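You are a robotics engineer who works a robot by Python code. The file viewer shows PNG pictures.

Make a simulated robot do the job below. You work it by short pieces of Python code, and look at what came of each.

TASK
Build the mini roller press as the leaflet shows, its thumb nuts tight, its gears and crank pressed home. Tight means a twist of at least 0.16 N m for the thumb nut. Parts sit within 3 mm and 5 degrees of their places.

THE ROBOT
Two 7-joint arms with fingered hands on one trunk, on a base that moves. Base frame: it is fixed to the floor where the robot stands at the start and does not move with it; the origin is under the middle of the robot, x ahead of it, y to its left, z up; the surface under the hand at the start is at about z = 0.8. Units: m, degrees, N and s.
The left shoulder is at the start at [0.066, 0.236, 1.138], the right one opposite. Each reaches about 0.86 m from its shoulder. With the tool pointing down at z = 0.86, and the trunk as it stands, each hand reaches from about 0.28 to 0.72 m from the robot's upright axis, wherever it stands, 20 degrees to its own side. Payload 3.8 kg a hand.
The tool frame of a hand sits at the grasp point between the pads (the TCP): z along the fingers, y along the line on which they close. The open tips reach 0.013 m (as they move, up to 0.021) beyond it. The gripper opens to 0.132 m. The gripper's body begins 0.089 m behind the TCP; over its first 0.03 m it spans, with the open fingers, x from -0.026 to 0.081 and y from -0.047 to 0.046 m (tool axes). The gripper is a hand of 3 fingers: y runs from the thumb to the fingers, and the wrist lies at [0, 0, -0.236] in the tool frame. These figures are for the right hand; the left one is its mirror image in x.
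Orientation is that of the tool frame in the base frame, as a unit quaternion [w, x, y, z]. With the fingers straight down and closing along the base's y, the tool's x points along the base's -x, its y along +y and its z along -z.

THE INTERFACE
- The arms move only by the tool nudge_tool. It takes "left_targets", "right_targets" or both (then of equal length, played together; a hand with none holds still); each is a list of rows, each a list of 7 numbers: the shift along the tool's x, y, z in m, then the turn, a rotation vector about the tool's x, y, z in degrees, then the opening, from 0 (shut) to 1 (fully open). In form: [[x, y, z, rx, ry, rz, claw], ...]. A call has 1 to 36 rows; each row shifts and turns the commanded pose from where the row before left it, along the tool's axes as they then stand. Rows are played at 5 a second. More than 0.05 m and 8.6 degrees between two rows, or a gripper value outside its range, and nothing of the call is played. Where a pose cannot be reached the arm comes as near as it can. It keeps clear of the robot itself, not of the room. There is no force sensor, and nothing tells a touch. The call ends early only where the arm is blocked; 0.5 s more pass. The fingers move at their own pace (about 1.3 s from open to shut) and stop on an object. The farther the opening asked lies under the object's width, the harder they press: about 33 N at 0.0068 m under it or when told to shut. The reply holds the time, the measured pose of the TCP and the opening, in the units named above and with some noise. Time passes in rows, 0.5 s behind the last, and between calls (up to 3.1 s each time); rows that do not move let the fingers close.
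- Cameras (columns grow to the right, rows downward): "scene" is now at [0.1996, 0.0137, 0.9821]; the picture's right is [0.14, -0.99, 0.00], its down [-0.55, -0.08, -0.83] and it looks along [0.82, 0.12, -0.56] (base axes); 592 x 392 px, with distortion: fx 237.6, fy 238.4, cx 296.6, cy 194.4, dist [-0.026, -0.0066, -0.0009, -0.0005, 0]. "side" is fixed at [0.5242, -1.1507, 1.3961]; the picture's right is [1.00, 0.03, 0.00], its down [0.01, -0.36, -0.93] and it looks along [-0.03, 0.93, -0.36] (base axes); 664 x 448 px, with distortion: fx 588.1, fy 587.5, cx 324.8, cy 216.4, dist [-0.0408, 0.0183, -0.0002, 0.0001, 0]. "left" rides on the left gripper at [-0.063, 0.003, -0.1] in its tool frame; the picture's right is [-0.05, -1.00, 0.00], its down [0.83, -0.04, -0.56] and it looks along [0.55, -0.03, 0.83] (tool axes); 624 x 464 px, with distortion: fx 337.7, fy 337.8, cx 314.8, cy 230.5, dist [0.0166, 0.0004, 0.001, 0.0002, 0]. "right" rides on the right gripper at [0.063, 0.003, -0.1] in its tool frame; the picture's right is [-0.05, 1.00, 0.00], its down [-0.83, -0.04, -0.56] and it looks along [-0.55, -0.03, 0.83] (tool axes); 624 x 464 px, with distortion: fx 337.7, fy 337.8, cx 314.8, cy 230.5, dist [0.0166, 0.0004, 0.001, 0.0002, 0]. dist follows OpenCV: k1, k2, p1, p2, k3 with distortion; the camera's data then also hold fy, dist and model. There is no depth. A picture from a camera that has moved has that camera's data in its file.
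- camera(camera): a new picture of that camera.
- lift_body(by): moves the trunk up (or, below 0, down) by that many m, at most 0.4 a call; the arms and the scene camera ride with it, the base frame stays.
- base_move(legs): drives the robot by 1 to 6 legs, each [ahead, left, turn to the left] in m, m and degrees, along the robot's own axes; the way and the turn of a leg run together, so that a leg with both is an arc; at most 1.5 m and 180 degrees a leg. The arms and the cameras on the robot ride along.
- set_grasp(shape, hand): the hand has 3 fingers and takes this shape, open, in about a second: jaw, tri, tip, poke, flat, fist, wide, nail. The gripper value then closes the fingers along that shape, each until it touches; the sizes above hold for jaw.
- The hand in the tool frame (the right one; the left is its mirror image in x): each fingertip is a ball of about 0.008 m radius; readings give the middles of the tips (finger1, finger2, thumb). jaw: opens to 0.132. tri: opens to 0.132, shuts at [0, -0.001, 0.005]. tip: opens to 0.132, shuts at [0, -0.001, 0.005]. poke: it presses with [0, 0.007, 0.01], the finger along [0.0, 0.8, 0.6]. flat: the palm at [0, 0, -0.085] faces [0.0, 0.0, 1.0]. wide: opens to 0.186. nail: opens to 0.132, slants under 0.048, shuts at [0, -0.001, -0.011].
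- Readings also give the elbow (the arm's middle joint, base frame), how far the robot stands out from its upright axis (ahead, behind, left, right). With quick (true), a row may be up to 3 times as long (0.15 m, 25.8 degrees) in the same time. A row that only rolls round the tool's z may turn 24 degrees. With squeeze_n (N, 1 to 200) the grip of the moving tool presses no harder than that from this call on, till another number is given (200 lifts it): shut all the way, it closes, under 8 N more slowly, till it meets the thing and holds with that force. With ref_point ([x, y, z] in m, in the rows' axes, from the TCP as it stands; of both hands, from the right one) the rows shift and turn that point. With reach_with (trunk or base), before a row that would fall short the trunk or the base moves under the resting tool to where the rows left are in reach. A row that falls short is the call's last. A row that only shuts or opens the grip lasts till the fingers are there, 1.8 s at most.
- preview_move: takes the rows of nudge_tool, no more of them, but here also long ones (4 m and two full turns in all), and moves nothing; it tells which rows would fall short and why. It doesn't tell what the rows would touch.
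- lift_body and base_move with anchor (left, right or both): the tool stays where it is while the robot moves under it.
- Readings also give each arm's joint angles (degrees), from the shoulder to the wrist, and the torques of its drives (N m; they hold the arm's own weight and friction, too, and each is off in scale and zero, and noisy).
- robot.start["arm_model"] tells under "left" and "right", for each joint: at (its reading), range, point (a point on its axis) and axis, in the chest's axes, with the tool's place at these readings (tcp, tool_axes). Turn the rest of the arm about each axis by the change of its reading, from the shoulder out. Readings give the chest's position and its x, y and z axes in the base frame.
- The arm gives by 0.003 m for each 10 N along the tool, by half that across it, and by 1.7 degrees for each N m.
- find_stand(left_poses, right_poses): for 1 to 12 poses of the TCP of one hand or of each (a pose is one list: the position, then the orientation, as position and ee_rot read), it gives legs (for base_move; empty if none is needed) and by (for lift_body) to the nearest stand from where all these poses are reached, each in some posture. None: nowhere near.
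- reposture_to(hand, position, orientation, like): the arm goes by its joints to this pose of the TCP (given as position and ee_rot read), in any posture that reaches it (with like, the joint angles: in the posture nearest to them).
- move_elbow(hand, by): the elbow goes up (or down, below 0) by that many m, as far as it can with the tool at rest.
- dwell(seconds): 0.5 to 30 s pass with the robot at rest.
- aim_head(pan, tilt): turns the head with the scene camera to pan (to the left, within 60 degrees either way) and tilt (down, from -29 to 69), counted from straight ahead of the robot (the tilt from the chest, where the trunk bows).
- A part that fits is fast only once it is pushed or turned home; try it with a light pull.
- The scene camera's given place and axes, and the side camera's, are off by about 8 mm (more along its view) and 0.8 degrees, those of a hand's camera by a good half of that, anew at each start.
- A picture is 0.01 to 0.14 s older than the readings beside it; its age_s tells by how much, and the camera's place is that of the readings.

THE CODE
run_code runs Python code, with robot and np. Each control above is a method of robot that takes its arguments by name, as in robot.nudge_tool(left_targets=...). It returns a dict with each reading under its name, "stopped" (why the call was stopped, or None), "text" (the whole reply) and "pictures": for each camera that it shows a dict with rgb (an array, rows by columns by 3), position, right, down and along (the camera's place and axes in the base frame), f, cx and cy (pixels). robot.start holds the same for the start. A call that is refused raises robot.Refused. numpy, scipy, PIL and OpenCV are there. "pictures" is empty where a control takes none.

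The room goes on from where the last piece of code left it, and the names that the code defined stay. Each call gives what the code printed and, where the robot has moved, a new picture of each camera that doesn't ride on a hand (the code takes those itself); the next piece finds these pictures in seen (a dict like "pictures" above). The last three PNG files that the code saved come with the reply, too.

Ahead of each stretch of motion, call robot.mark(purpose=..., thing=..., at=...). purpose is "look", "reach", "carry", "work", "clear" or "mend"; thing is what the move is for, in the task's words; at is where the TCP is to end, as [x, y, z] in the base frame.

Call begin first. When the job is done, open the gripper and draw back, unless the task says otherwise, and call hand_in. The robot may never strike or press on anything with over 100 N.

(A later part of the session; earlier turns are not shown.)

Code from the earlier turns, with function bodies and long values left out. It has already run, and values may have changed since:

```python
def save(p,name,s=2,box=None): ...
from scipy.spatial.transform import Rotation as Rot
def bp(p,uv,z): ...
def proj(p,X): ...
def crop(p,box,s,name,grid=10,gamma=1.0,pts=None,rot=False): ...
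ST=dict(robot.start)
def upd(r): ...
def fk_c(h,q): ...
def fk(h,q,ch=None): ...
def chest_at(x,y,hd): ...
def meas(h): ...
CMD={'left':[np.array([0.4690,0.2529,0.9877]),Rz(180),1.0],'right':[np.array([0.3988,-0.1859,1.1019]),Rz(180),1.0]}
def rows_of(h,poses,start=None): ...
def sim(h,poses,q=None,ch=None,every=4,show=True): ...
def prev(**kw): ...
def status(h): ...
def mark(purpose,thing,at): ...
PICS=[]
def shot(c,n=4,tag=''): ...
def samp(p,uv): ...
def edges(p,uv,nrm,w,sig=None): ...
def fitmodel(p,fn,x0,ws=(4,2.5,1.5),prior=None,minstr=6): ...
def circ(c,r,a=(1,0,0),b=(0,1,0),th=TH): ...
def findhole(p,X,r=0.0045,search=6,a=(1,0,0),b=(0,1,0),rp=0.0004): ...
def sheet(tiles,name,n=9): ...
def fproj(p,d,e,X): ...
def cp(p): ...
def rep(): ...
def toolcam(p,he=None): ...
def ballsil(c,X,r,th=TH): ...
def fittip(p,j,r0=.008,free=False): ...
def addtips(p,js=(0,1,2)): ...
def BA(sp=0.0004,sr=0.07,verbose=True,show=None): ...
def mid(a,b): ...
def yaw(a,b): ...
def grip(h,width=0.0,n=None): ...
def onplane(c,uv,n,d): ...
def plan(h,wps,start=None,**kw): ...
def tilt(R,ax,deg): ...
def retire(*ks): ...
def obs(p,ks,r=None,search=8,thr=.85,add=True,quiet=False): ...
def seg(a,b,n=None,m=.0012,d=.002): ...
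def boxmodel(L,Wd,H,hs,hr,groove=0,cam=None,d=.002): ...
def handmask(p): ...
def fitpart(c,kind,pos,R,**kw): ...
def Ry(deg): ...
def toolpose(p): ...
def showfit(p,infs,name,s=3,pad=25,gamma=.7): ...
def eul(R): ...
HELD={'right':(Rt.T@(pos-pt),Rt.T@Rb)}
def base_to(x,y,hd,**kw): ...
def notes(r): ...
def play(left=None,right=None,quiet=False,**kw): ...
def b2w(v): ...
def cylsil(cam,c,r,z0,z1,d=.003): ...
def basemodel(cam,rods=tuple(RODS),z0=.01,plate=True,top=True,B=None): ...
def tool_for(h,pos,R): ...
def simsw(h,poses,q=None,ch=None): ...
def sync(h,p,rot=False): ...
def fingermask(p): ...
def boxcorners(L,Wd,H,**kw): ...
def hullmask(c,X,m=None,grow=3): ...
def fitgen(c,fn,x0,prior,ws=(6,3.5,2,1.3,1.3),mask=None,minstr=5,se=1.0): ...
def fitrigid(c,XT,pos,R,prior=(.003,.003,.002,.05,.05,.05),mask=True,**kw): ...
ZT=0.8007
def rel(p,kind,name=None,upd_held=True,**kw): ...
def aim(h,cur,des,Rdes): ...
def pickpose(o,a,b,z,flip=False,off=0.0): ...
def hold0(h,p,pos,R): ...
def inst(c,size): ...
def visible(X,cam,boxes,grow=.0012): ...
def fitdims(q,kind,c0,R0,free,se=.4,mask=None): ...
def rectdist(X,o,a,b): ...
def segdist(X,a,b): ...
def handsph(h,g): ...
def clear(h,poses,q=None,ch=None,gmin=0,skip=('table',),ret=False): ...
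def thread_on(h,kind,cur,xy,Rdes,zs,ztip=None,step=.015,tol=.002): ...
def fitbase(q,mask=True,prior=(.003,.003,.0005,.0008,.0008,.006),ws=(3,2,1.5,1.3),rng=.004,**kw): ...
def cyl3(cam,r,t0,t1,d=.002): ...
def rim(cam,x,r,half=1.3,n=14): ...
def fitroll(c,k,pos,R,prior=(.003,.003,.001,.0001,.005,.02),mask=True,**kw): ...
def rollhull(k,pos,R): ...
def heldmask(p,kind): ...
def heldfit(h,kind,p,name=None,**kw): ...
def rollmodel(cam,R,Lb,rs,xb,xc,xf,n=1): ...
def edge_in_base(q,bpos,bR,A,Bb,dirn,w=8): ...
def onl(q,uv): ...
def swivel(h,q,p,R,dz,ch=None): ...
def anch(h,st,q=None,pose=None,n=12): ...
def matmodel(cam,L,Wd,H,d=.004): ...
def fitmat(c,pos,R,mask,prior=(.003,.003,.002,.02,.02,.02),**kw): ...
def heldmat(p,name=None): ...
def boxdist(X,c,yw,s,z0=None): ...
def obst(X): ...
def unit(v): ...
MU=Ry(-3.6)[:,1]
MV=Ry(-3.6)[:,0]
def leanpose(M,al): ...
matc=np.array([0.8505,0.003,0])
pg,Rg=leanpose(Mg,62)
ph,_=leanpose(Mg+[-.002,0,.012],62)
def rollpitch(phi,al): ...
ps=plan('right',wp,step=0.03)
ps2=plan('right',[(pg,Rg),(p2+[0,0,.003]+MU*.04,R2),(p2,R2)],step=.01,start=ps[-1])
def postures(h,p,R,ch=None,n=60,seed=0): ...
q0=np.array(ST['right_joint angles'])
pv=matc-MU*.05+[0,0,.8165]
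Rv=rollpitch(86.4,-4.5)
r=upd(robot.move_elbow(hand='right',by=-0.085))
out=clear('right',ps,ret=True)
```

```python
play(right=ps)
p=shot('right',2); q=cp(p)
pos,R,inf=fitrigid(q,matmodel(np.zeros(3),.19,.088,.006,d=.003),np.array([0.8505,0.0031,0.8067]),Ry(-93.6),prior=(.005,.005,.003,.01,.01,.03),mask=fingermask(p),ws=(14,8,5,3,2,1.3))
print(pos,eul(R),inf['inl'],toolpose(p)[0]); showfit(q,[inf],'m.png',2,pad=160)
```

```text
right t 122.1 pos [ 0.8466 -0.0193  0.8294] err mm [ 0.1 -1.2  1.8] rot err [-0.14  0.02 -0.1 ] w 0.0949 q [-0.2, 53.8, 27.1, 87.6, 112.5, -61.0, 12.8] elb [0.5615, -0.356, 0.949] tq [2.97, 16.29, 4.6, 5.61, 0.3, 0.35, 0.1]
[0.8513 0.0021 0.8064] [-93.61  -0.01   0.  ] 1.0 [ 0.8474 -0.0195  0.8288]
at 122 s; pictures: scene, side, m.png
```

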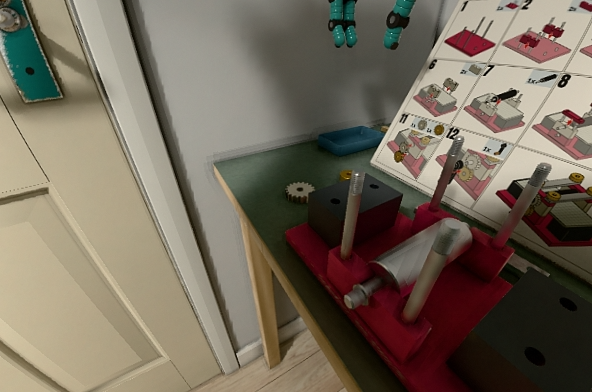

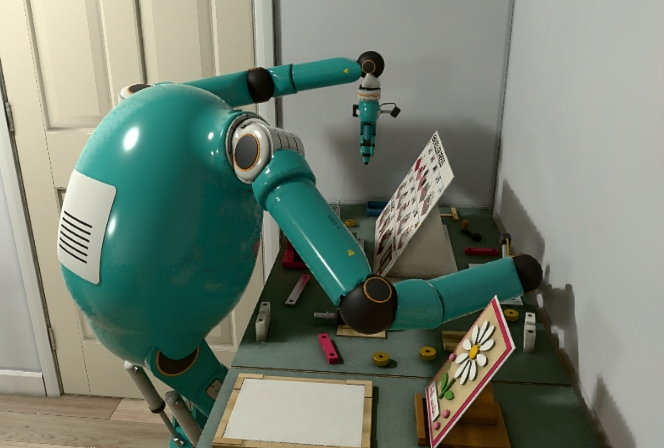

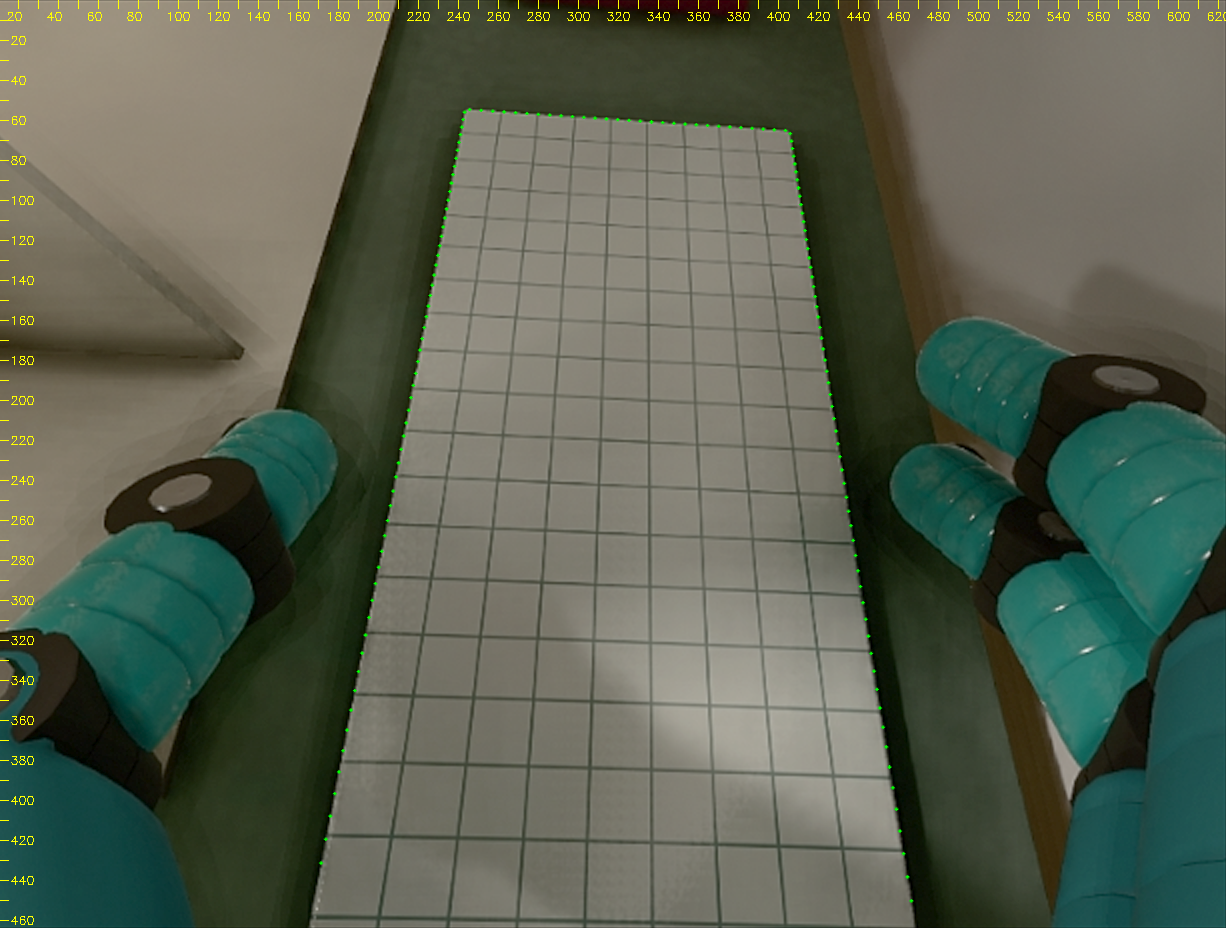

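```python
pt,Rt=toolpose(p)
Mg2=pos-MU*.02+[0,0,-.006+.0075]
pg2,_=leanpose(Mg2,62)
tgt=CMD['right'][0]+(pg2-pt); print(tgt)
ps=plan('right',[(tgt+[0,0,.004],Rg),(tgt+[0,0,-.002],Rg)],step=.005)
play(right=ps)
p=shot('right'); 
HELD['right']=(toolpose(p)[1].T@(pos-toolpose(p)[0]),toolpose(p)[1].T@R)
def tipsinmat():
    hp,hR=HELD['right']; print('tips in mat frame (mm; z from its top)',np.round((np.array(ST['right_fingertips'])-hp)@hR*1000,1).tolist())
heldmat(p,'m.png'); tipsinmat()
```

```text
[ 0.8484 -0.0176  0.8141]
right t 123.4 pos [ 0.8479 -0.0186  0.8159] err mm [-0.5 -1.   3.8] rot err [ 0.12  0.36 -0.17] w 0.0949 q [1.0, 52.9, 26.0, 85.4, 112.5, -61.4, 11.2] elb [0.5627, -0.3514, 0.9444] tq [1.42, 13.19, 1.87, 3.13, -0.88, -0.06, -0.26]
held [ 0.49  1.45 23.88] [174.51 -62.01  -0.45] inl 1.00
tips in mat frame (mm; z from its top) [[8.0, 51.6, 23.3], [18.3, 54.9, 2.6], [19.8, -58.3, 3.3]]
at 123 s; pictures: scene, side, m.png
```

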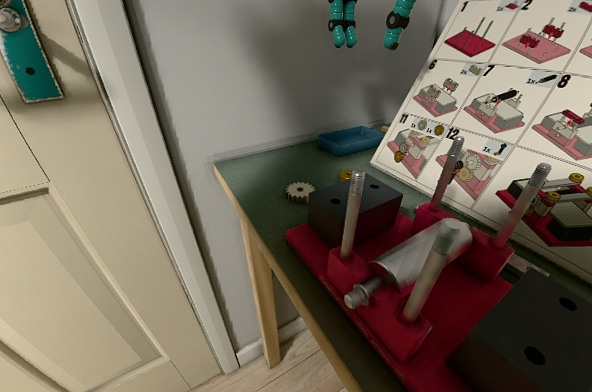

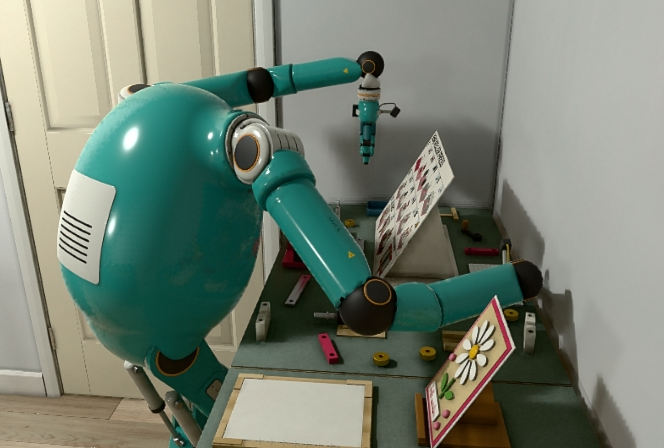

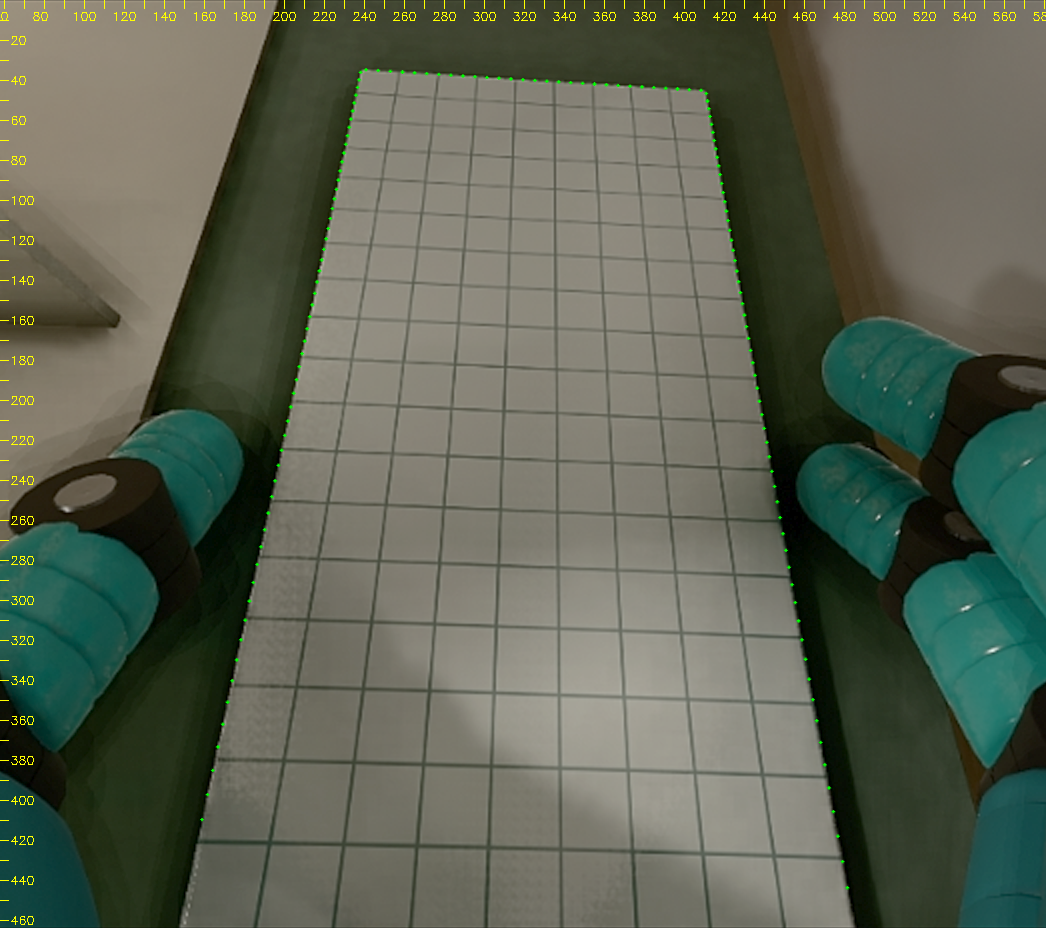

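```python
p0,R0,g0=CMD['right']
p1=p0+[0,0,-.0015]-MV*.0005
play(right=[(p1,R0,g0),(p1,R0,.076/.132),(p1,R0,.076/.132),(p1,R0,.076/.132),(p1,R0,.076/.132)],squeeze_n=8)
p=shot('right',2); heldmat(p,'m.png'); tipsinmat(); print(ST['right_fingertips'])
```

```text
right t 124.9 pos [ 0.8464 -0.0187  0.8171] err mm [-1.5 -1.2  6.5] rot err [ 0.34  0.49 -0.08] w 0.084 q [1.0, 52.7, 26.0, 85.4, 112.6, -61.5, 11.0] elb [0.5613, -0.3508, 0.9402] tq [0.9, 13.3, 2.36, 1.88, -1.54, 0.58, -0.13]
held [ 0.76  2.52 23.24] [173.73 -62.18   0.44] inl 1.00
tips in mat frame (mm; z from its top) [[8.1, 42.5, 21.0], [19.7, 51.7, 2.1], [20.2, -56.6, 3.3]]
[[0.0111, 0.0462, 0.0061], [-0.0118, 0.0531, 0.0046], [0.0001, -0.0545, 0.004]]
at 125 s; pictures: scene, side, m.png
```

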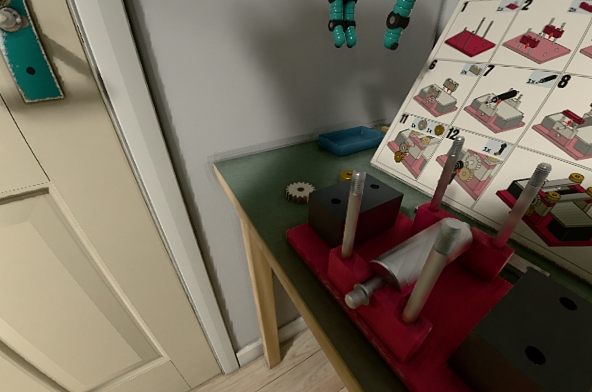

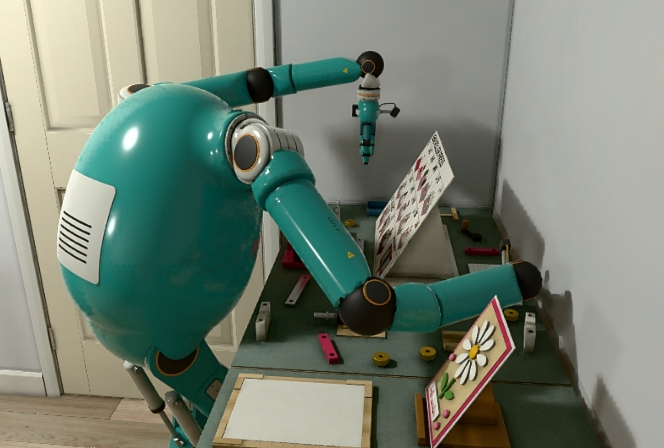

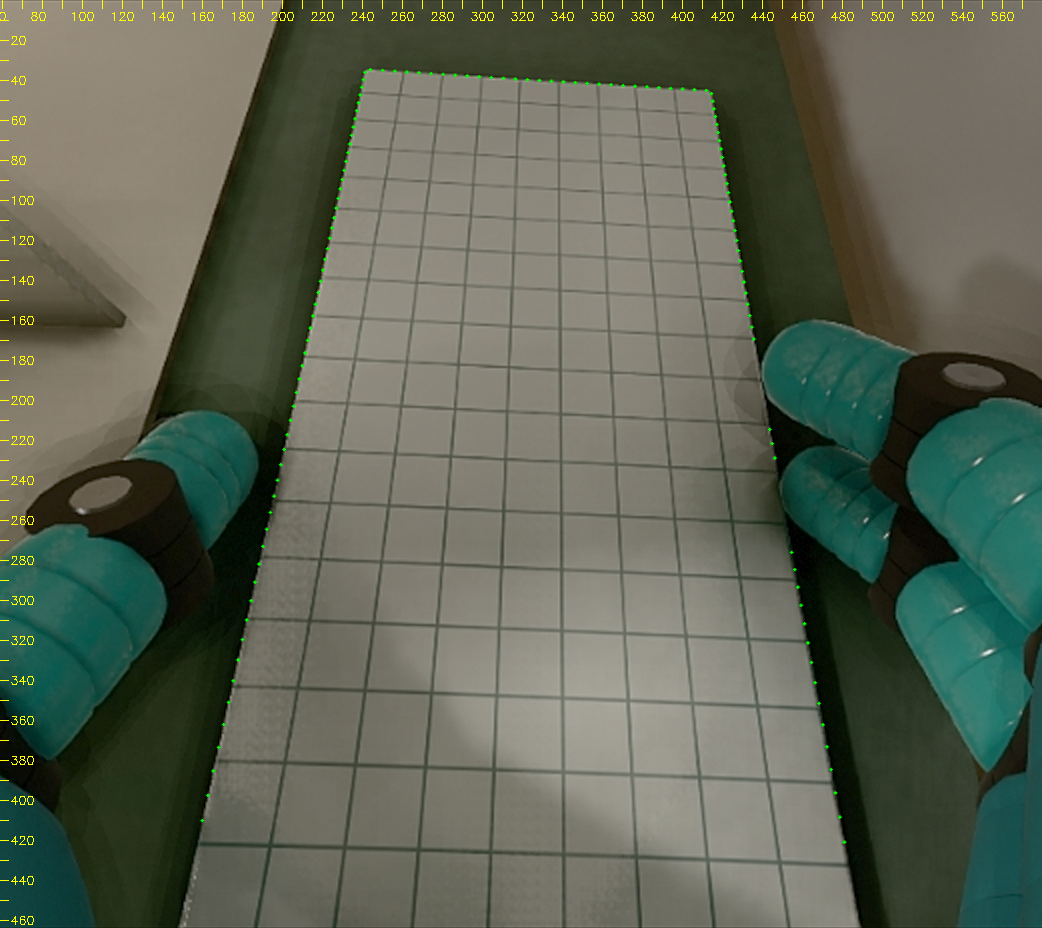

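```python
p0,R0,g0=CMD['right']
p1=p0+[0,0,.0028]+MV*.001
play(right=[(p1,R0,g0)]*4,squeeze_n=9)
p=shot('right',2); heldmat(p,'m.png'); tipsinmat(); print(ST['right_fingertips'])
```

```text
right t 126.2 pos [ 0.8488 -0.018   0.8158] err mm [-0.1 -0.4  2.4] rot err [0.22 0.3  0.09] w 0.0758 q [1.3, 52.9, 26.0, 85.0, 112.6, -61.7, 10.8] elb [0.565, -0.3511, 0.9436] tq [2.24, 14.91, 3.15, 3.6, -0.43, 0.11, -0.06]
held [ 0.57  2.5  23.31] [173.64 -62.09   0.34] inl 1.00
tips in mat frame (mm; z from its top) [[8.5, 35.8, 22.3], [19.6, 49.8, 1.8], [19.8, -50.4, 3.9]]
[[0.0124, 0.0397, 0.0053], [-0.0122, 0.0512, 0.005], [0.0001, -0.0483, 0.0041]]
at 126 s; pictures: scene, side, m.png
```

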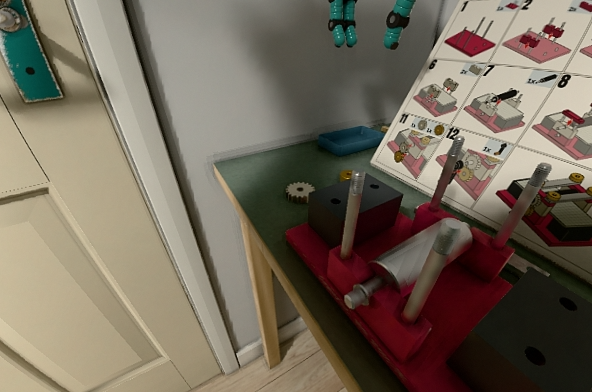

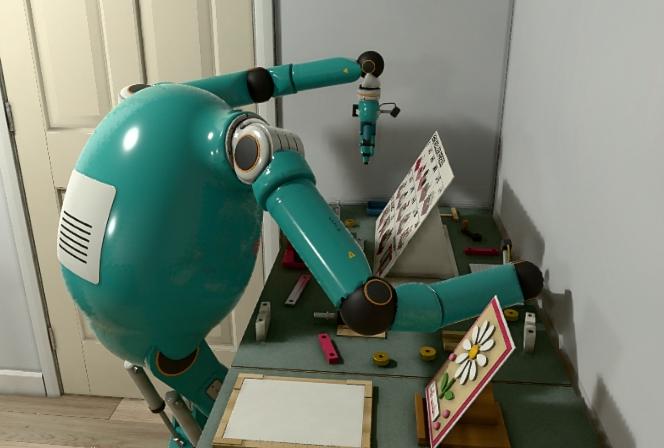

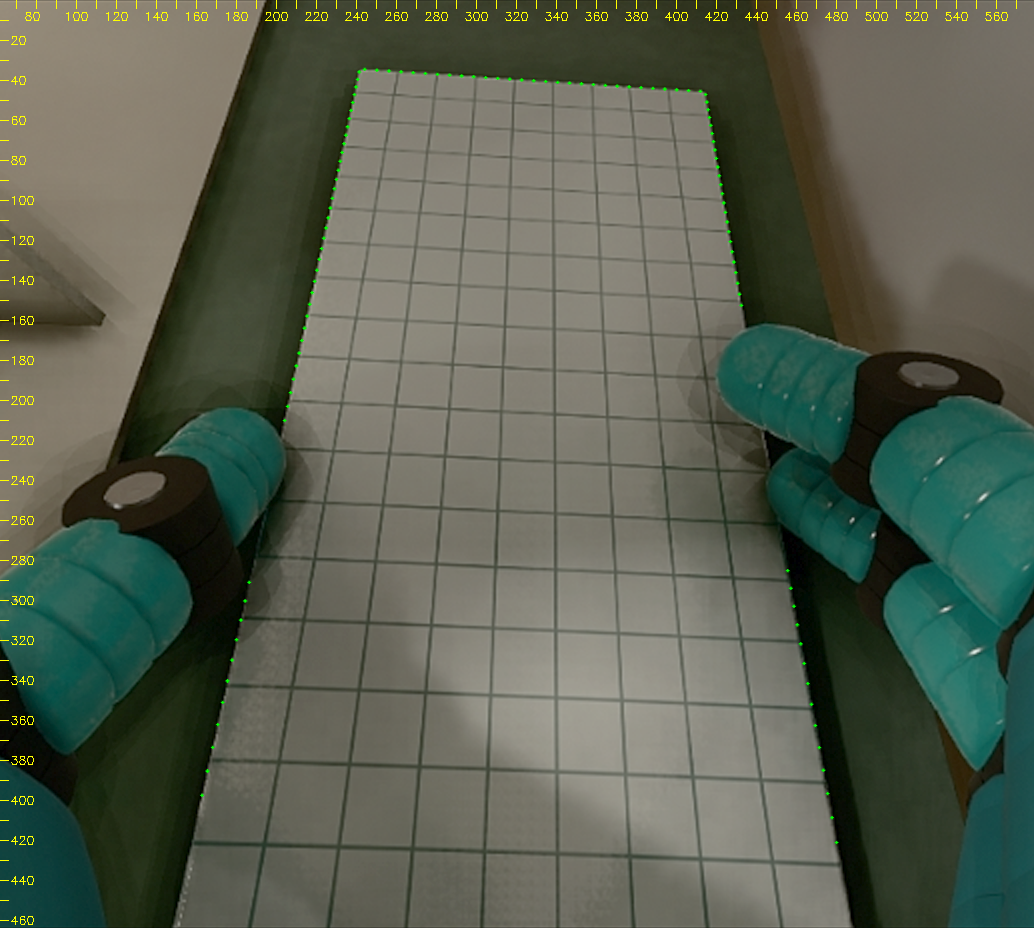

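```python
def about(pose,P,axis,deg):
    Q=Rot.from_rotvec(np.array(axis)*np.radians(deg)).as_matrix(); return P+Q@(pose[0]-P),Q@pose[1]
p0,R0,g0=CMD['right']
M=p0+R0@np.array([-.006,0,.0045])
p1,R1=about((p0,R0),M,MU,-1.0); p1=p1+[0,0,-.0006]+MV*.001
play(right=[(p0,R0,.091/.132),(p1,R1,.091/.132),(p1,R1,.091/.132)]+[(p1,R1,.072/.132)]*5,squeeze_n=11)
p=shot('right',2); heldmat(p,'m.png'); tipsinmat(); print(ST['right_fingertips'])
```

```text
right t 129.5 pos [ 0.8478 -0.0189  0.8168] err mm [-2.  -1.3  4.1] rot err [ 0.26  0.18 -0.11] w 0.0718 q [0.9, 52.6, 26.3, 85.8, 112.1, -61.1, 10.3] elb [0.5611, -0.3514, 0.9418] tq [1.52, 14.4, 2.87, 2.33, -0.83, 0.48, -0.04]
held [ 0.13  2.71 24.6 ] [171.43 -62.15   1.17] inl 0.98
tips in mat frame (mm; z from its top) [[9.4, 28.2, 23.1], [20.1, 49.6, 4.2], [21.7, -50.4, 3.9]]
[[0.0123, 0.0326, 0.0052], [-0.012, 0.0509, 0.0044], [0.0001, -0.0483, 0.0041]]
at 130 s; pictures: scene, side, m.png
```

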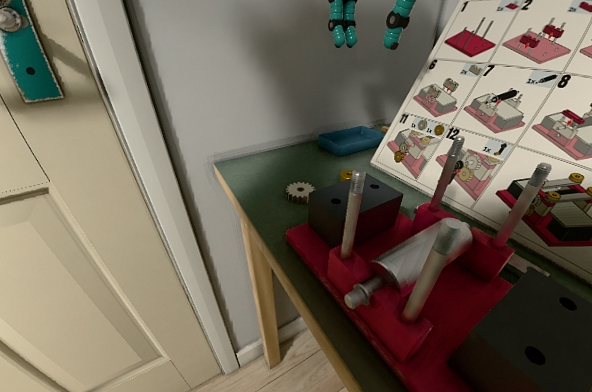

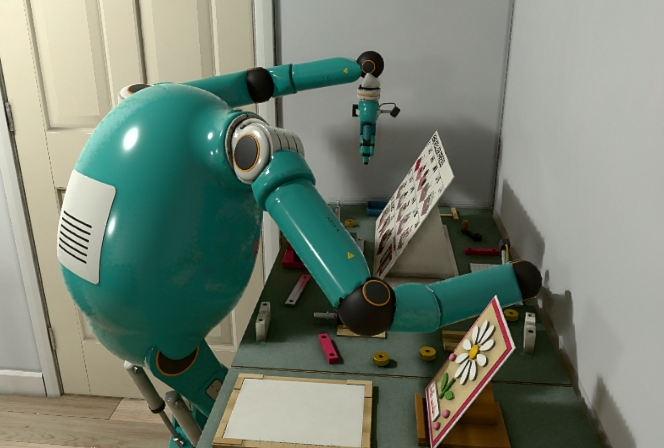

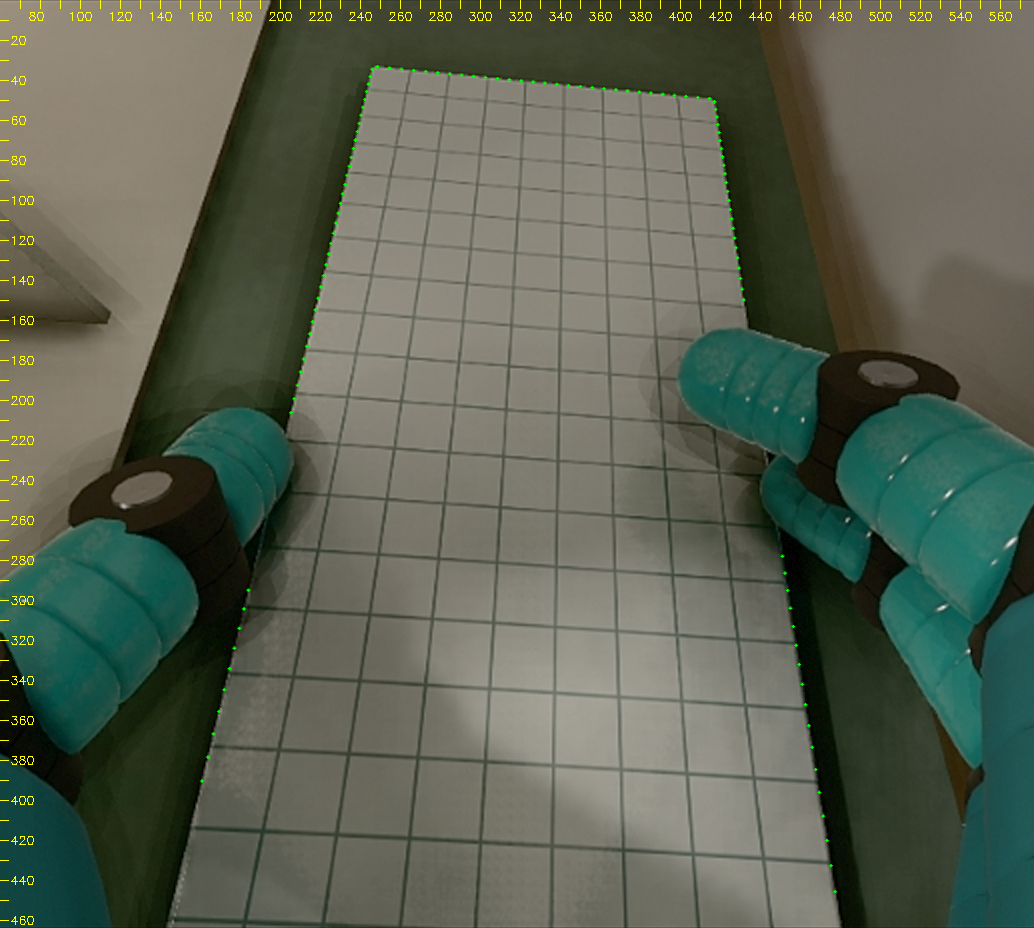

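```python
s=shot('side',4); qs=cp(s)
L=[(0.928+0.062*y,y,ZT) for y in np.arange(-.6,.55,.05)]
crop(s,(470,150,560,260),9,'c1.png',gamma=0.8)
crop(s,(500,260,640,448),6,'c2.png',gamma=0.8)
print([np.round(proj(qs,np.array(l)),1).tolist() for l in L[::3]])
pp=PICS[76]; q=cp(pp); save(pp,'c3.png',2)
for uv in[(432,0),(452,0),(470,180),(481,180),(535,460),(560,460)]: print(uv,bp(q,uv,ZT))
```

```text
[[636.1, 507.6], [596.7, 425.6], [568.0, 366.0], [546.2, 320.7], [529.0, 285.2], [515.2, 256.7], [503.8, 233.2], [494.2, 213.6]]
(432, 0) [0.933  0.1679 0.8007]
(452, 0) [0.9468 0.1686 0.8007]
(470, 180) [0.9214 0.0213 0.8007]
(481, 180) [0.9266 0.0213 0.8007]
(535, 460) [ 0.9137 -0.0862  0.8007]
(560, 460) [ 0.9217 -0.0864  0.8007]
at 130 s; pictures: c1.png, c2.png, c3.png
```

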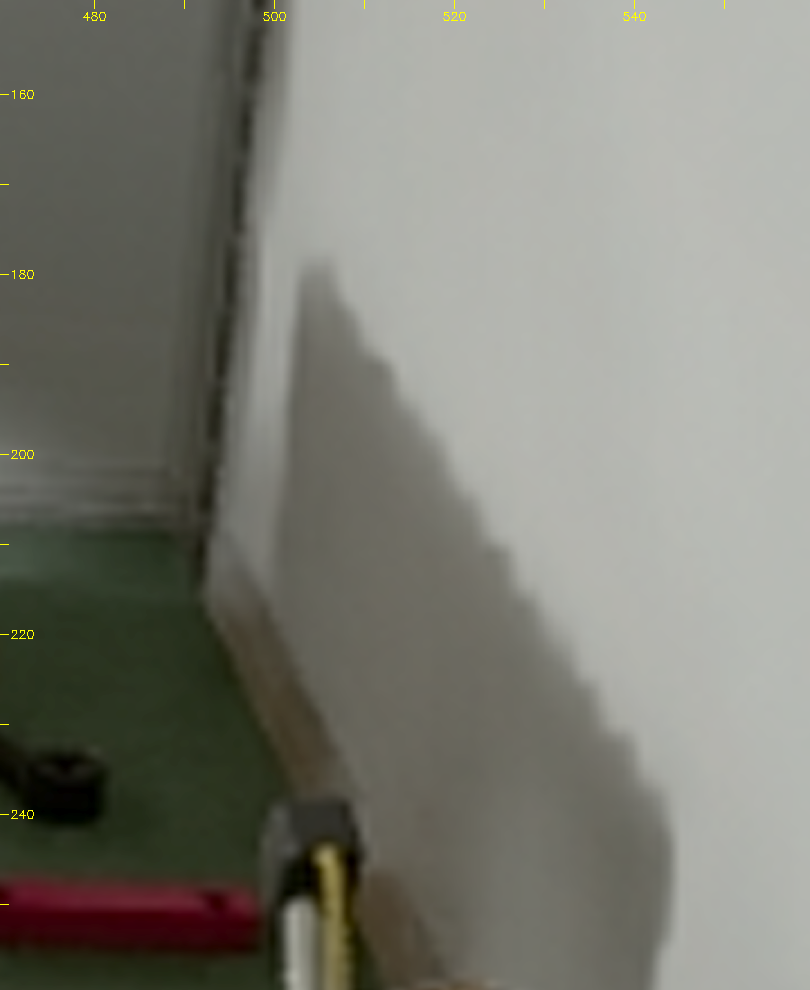

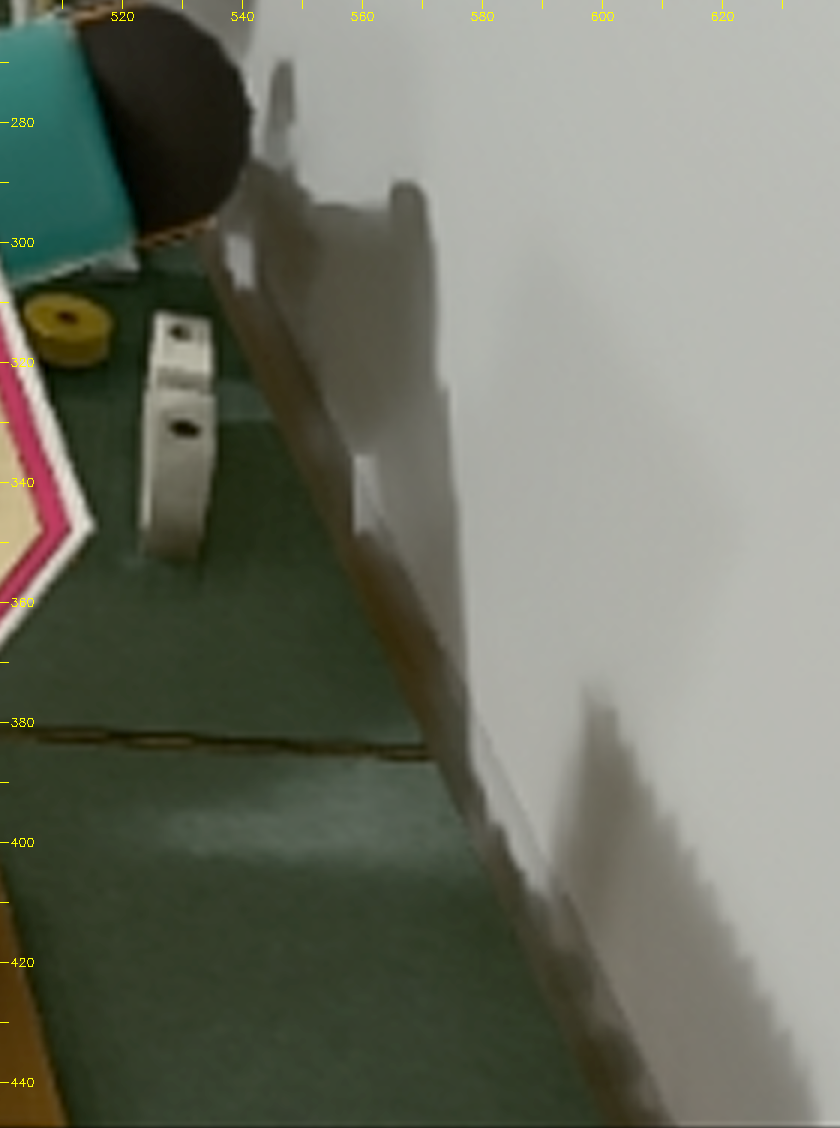

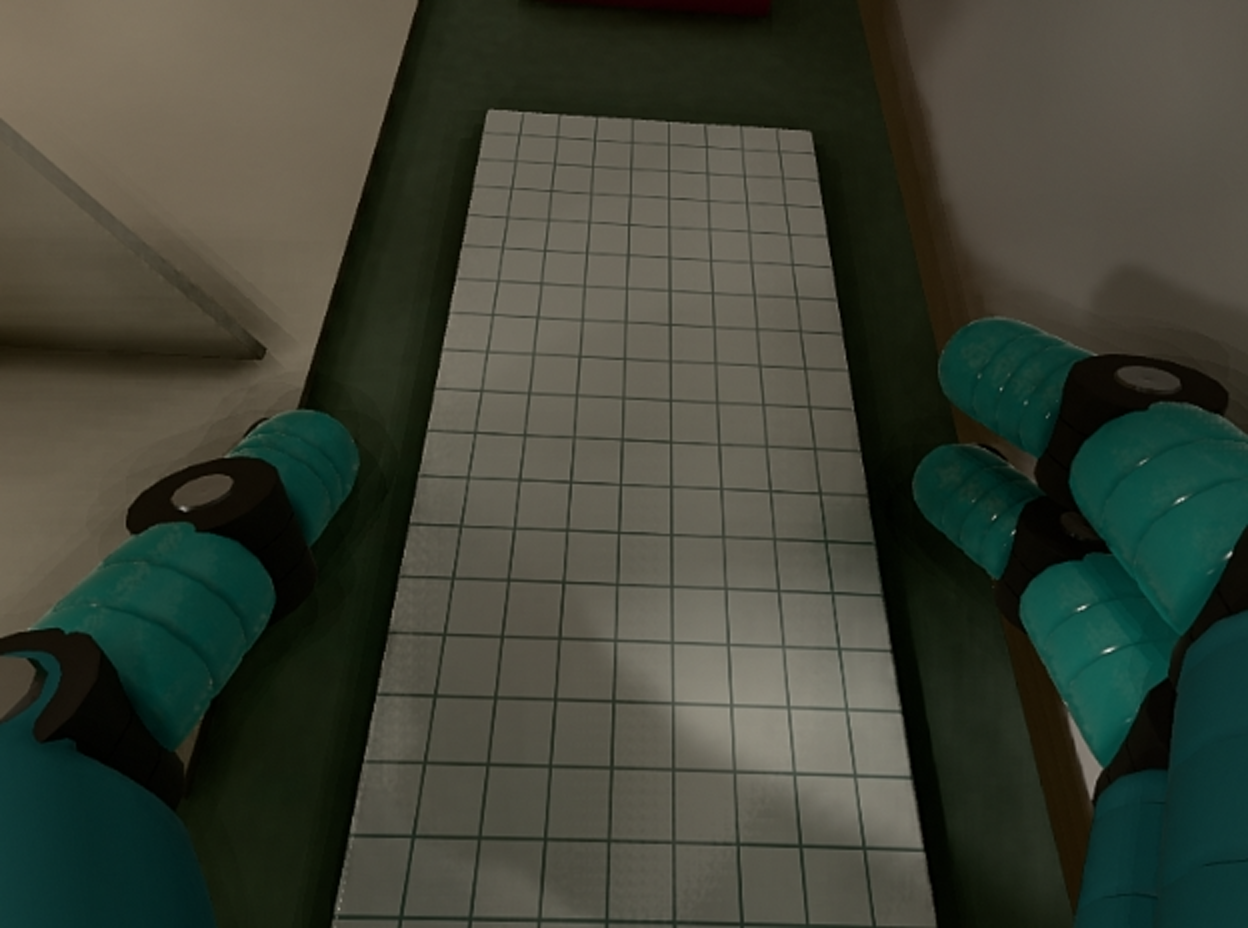

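```python
_obst3=obst
def obst(X):
    D=_obst3(X); D['backwall']=0.920+0.07*X[:,1]-X[:,0]; return D
pA,RA=p0.copy(),R0.copy()      # pose in which the finger sat low
pc,Rc,gc=CMD['right']
TH=np.array([0,-.0485,.004])
pD=pA-MU*.032+[0,0,.0003]
P=pD+RA@TH
seq=[(pc,Rc,.090/.132),(pA,RA,.090/.132),(pA,RA,.090/.132)]+[(pA,RA,0.)]*5
drag=plan('right',[(pD,RA)],step=.012,start=(pA,RA,0.))
def rolled(b,sh=0,dz=-.001):
    p_,R_=about((pD,RA),P,MU,-b); return (p_-MU*sh+[0,0,dz],R_,0.)
test=seq+drag+[rolled(b) for b in(2,5,8,10,16,20,24)]+[rolled(24,s) for s in(.01,.02,.024)]
o=clear('right',test,gmin=.083/.132,ret=True)
mark('mend','mat',rolled(24,.024)[0])
play(right=seq+drag,squeeze_n=6)
p=shot('right',2); heldmat(p,'m.png'); tipsinmat(); print(ST['right_fingertips'])
pt,Rt=toolpose(p); print('mat',pt+Rt@HELD['right'][0],eul(Rt@HELD['right'][1]))
```

```text
right n 23 ikerr 0.0002 q end [-10.  45.  37.  96. 108. -56.  -9.] elbow [ 0.499 -0.383  0.931] {'hand-prop': (36, 1), 'hand-backwall': (-2, 0), 'hand-w2': (7, 12), 'hand-n3': (10, 0), 'hand-chan': (11, 22), 'hand-lplate': (5, 19), 'arm-card': (30, 22), 'arm-backwall': (27, 12), 'arm-w2': (44, 12)}
right t 133.9 pos [ 0.8459 -0.0497  0.8155] err mm [-1.  -0.2  1.8] rot err [ 0.23  0.24 -0.14] w 0.0634 q [-1.9, 52.3, 29.6, 83.7, 114.6, -64.6, 7.7] elb [0.5527, -0.3614, 0.9437] tq [0.57, 14.76, 3.65, 3.95, -0.51, 0.04, -0.08]
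held [ 1.01  2.5  23.83] [171.33 -62.18   2.  ] inl 0.87
tips in mat frame (mm; z from its top) [[10.5, 9.8, 18.9], [19.2, 50.8, 2.0], [21.6, -51.6, 3.6]]
[[0.0116, 0.0134, 0.0056], [-0.0122, 0.0518, 0.0051], [0.0004, -0.0499, 0.0039]]
mat [ 0.8509 -0.0279  0.806 ] [-95.13   0.2   -0.27]
at 134 s; pictures: scene, side, m.png
```

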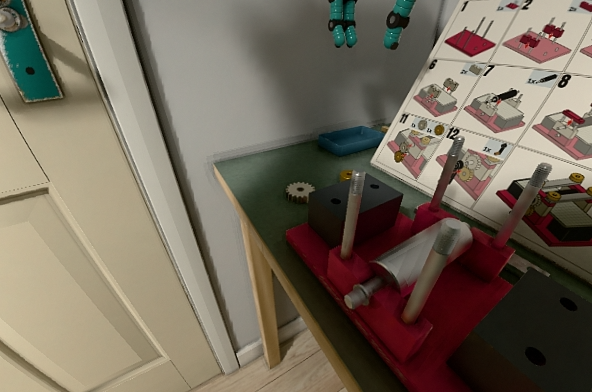

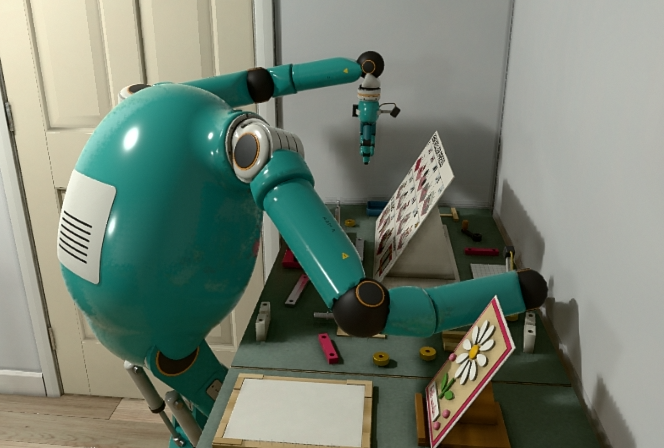

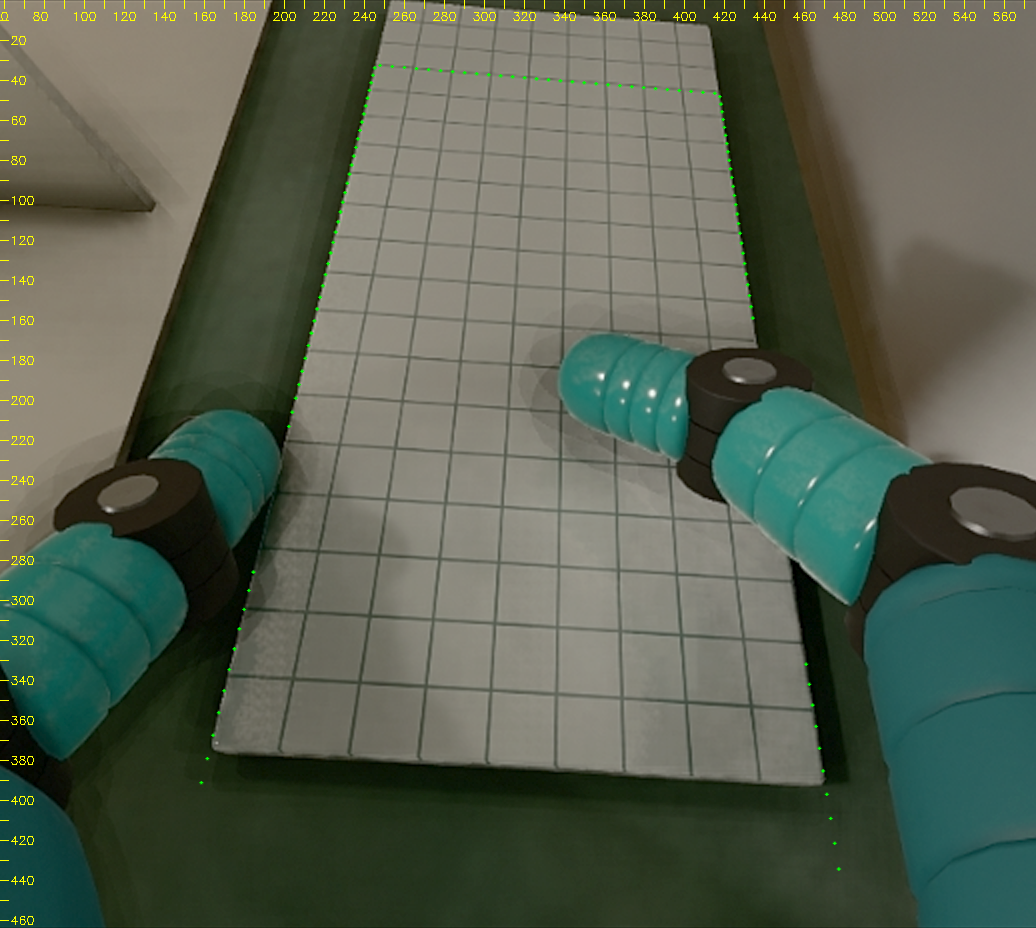

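```python
hp,hR=HELD['right']; HELD['right']=(hp-hR[:,0]*.031,hR)
p=shot('right',2); heldmat(p,'m.png')
r=upd(robot.dwell(seconds=0.5)); status('right'); tipsinmat(); print(ST['right_fingertips'])
pt,Rt=toolpose(p); print('mat',pt+Rt@HELD['right'][0],eul(Rt@HELD['right'][1]))
print(r['text'][:1500])
```

```text
held [14.57  4.44 49.69] [171.38 -62.1    2.29] inl 0.97
right t 134.4 pos [ 0.8459 -0.0498  0.8155] err mm [-1.  -0.3  1.8] rot err [ 0.23  0.24 -0.14] w 0.0597 q [-1.9, 52.3, 29.6, 83.7, 114.6, -64.6, 7.7] elb [0.5527, -0.3614, 0.9437] tq [0.65, 15.11, 3.63, 3.45, -0.52, 0.09, -0.07]
tips in mat frame (mm; z from its top) [[41.0, 2.5, 19.0], [48.5, 50.9, 1.7], [50.8, -51.5, 3.9]]
[[0.012, 0.0058, 0.0045], [-0.0122, 0.0518, 0.0051], [0.0004, -0.0499, 0.0039]]
mat [0.8534 0.0013 0.8061] [-95.11   0.28   0.07]
time: 134.4
left_position: [0.5792, 0.3858, 0.9909]
left_ee_rot: [-0.008, 0.026, 1.0, 0.005]
left_width: 0.0656
left_shape: jaw
left_fingertips: [[-0.012, 0.0411, 0.0046], [0.0127, 0.041, 0.0054], [0.0003, -0.042, 0.0043]]
left_joint angles: [112.6, 22.9, -63.8, 56.7, -92.8, 101.7, -83.2]
left_joint torques: [17.73, 6.3, 5.7, 0.58, -0.07, 0.08, -0.23]
left_elbow: [0.2865, 0.4072, 1.1715]
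right_position: [0.8459, -0.0498, 0.8155]
right_ee_rot: [-0.332, 0.594, 0.617, 0.396]
right_width: 0.0597
right_shape: jaw
right_fingertips: [[0.012, 0.0058, 0.0045], [-0.0122, 0.0518, 0.0051], [0.0004, -0.0499, 0.0039]]
right_joint angles: [-1.9, 52.3, 29.6, 83.7, 114.6, -64.6, 7.7]
right_joint torques: [0.65, 15.11, 3.63, 3.45, -0.52, 0.09, -0.07]
right_elbow: [0.5527, -0.3614, 0.9437]
trunk travel left (down, up): [-0.429, 0.053]
robot x, y, heading: [0.1834, -0.0198, 48.0]
stands out: [0.635, 0.28, 0.303, 0.709]
chest position: [0.1934, -0.0017, 1.133]
chest axes: [[0.6315, 0.7015, -0.3303], [-0.7433, 0.669, -0.0003], [0.2208, 0.2457, 0.9439]]
head pan, tilt: [8.1, 33.8]
at 134 s; pictures: scene, side, m.png
```

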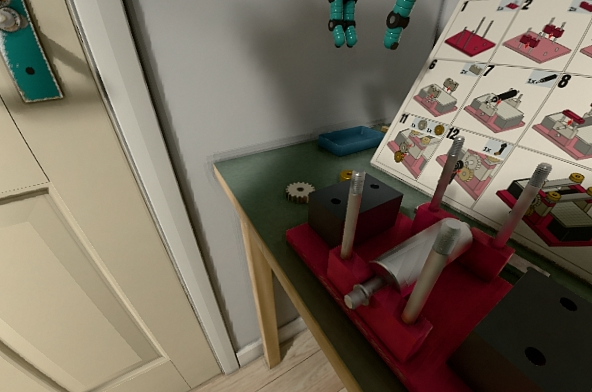

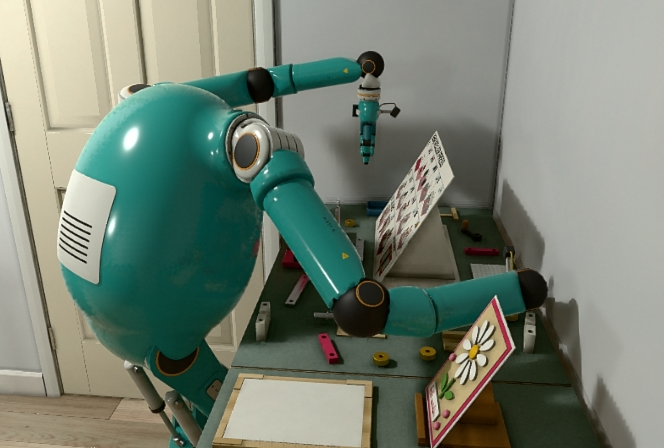

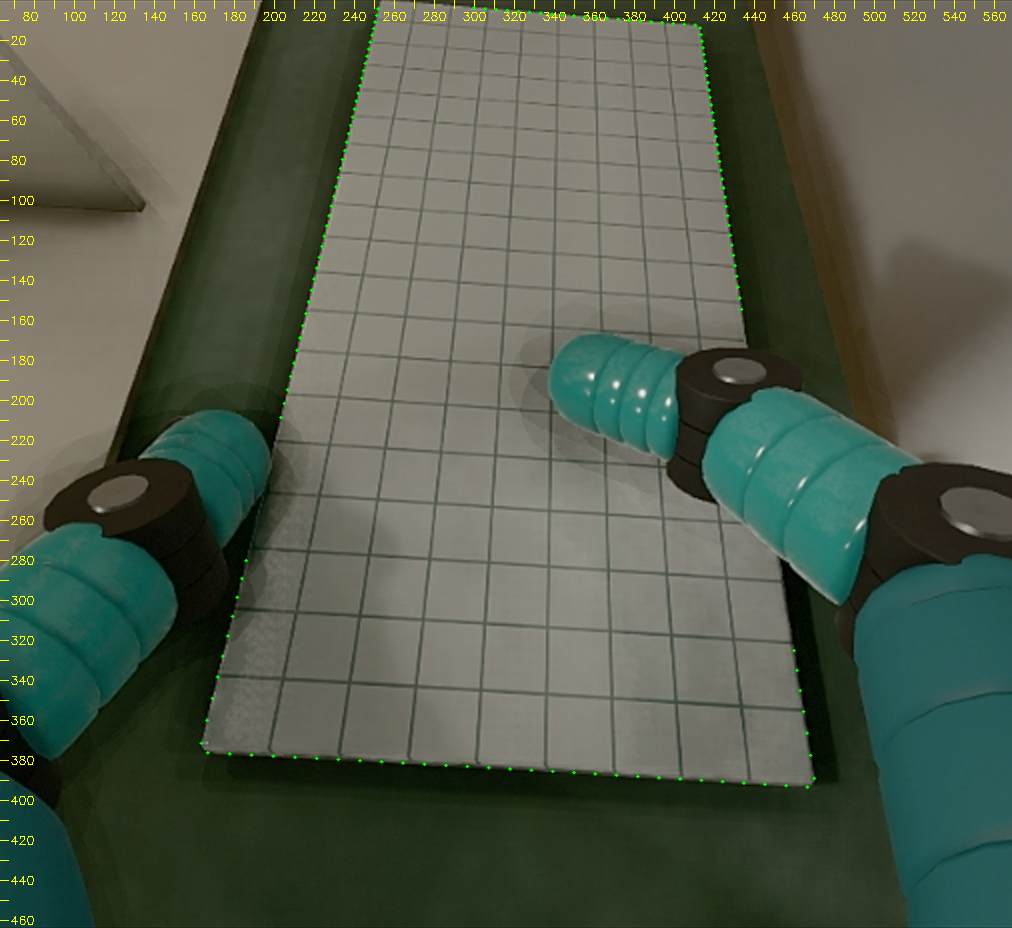

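```python
pc,Rc,gc=CMD['right']
play(right=[(pc+[0,0,-.0003],Rc,0.)]*3,squeeze_n=10)
p=shot('right'); heldmat(p); tipsinmat()
play(right=[rolled(b) for b in(1.5,4,6.5,8)])
p=shot('right',2); heldmat(p,'m.png'); tipsinmat(); print(ST['right_fingertips'])
pt,Rt=toolpose(p); print('mat',pt+Rt@HELD['right'][0],eul(Rt@HELD['right'][1]))
```

```text
right t 135.2 pos [ 0.8447 -0.0503  0.8159] err mm [-2.2 -0.8  2.5] rot err [0.26 0.12 0.07] w 0.057 q [-1.9, 52.3, 29.6, 83.8, 114.5, -64.7, 7.5] elb [0.5525, -0.3604, 0.9477] tq [1.4, 15.47, 3.76, 3.54, -0.44, 0.43, 0.01]
held [14.31  6.72 49.79] [171.74 -61.95   1.84] inl 0.98
tips in mat frame (mm; z from its top) [[43.8, -6.1, 19.2], [48.1, 49.4, 2.5], [50.6, -49.7, 4.1]]
right t 136.5 pos [ 0.8458 -0.0521  0.8202] err mm [ 0.3 -2.7  0.9] rot err [-0.04  0.02 -0.07] w 0.0304 q [-4.8, 50.8, 30.8, 88.7, 112.3, -59.7, 3.0] elb [0.537, -0.3703, 0.943] tq [1.95, 14.93, 4.69, 4.84, 0.3, 0.38, 0.08]
held [11.77  8.17 50.93] [168.43 -62.85   0.64] inl 0.33
tips in mat frame (mm; z from its top) [[45.7, -12.4, 20.9], [50.6, 27.4, 4.9], [51.7, -29.0, 6.7]]
[[0.012, -0.0047, 0.0008], [-0.0118, 0.0313, 0.0035], [0.0001, -0.0239, 0.002]]
mat [ 0.8582 -0.0006  0.8097] [-96.51  -0.46   4.05]
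at 137 s; pictures: scene, side, m.png
```

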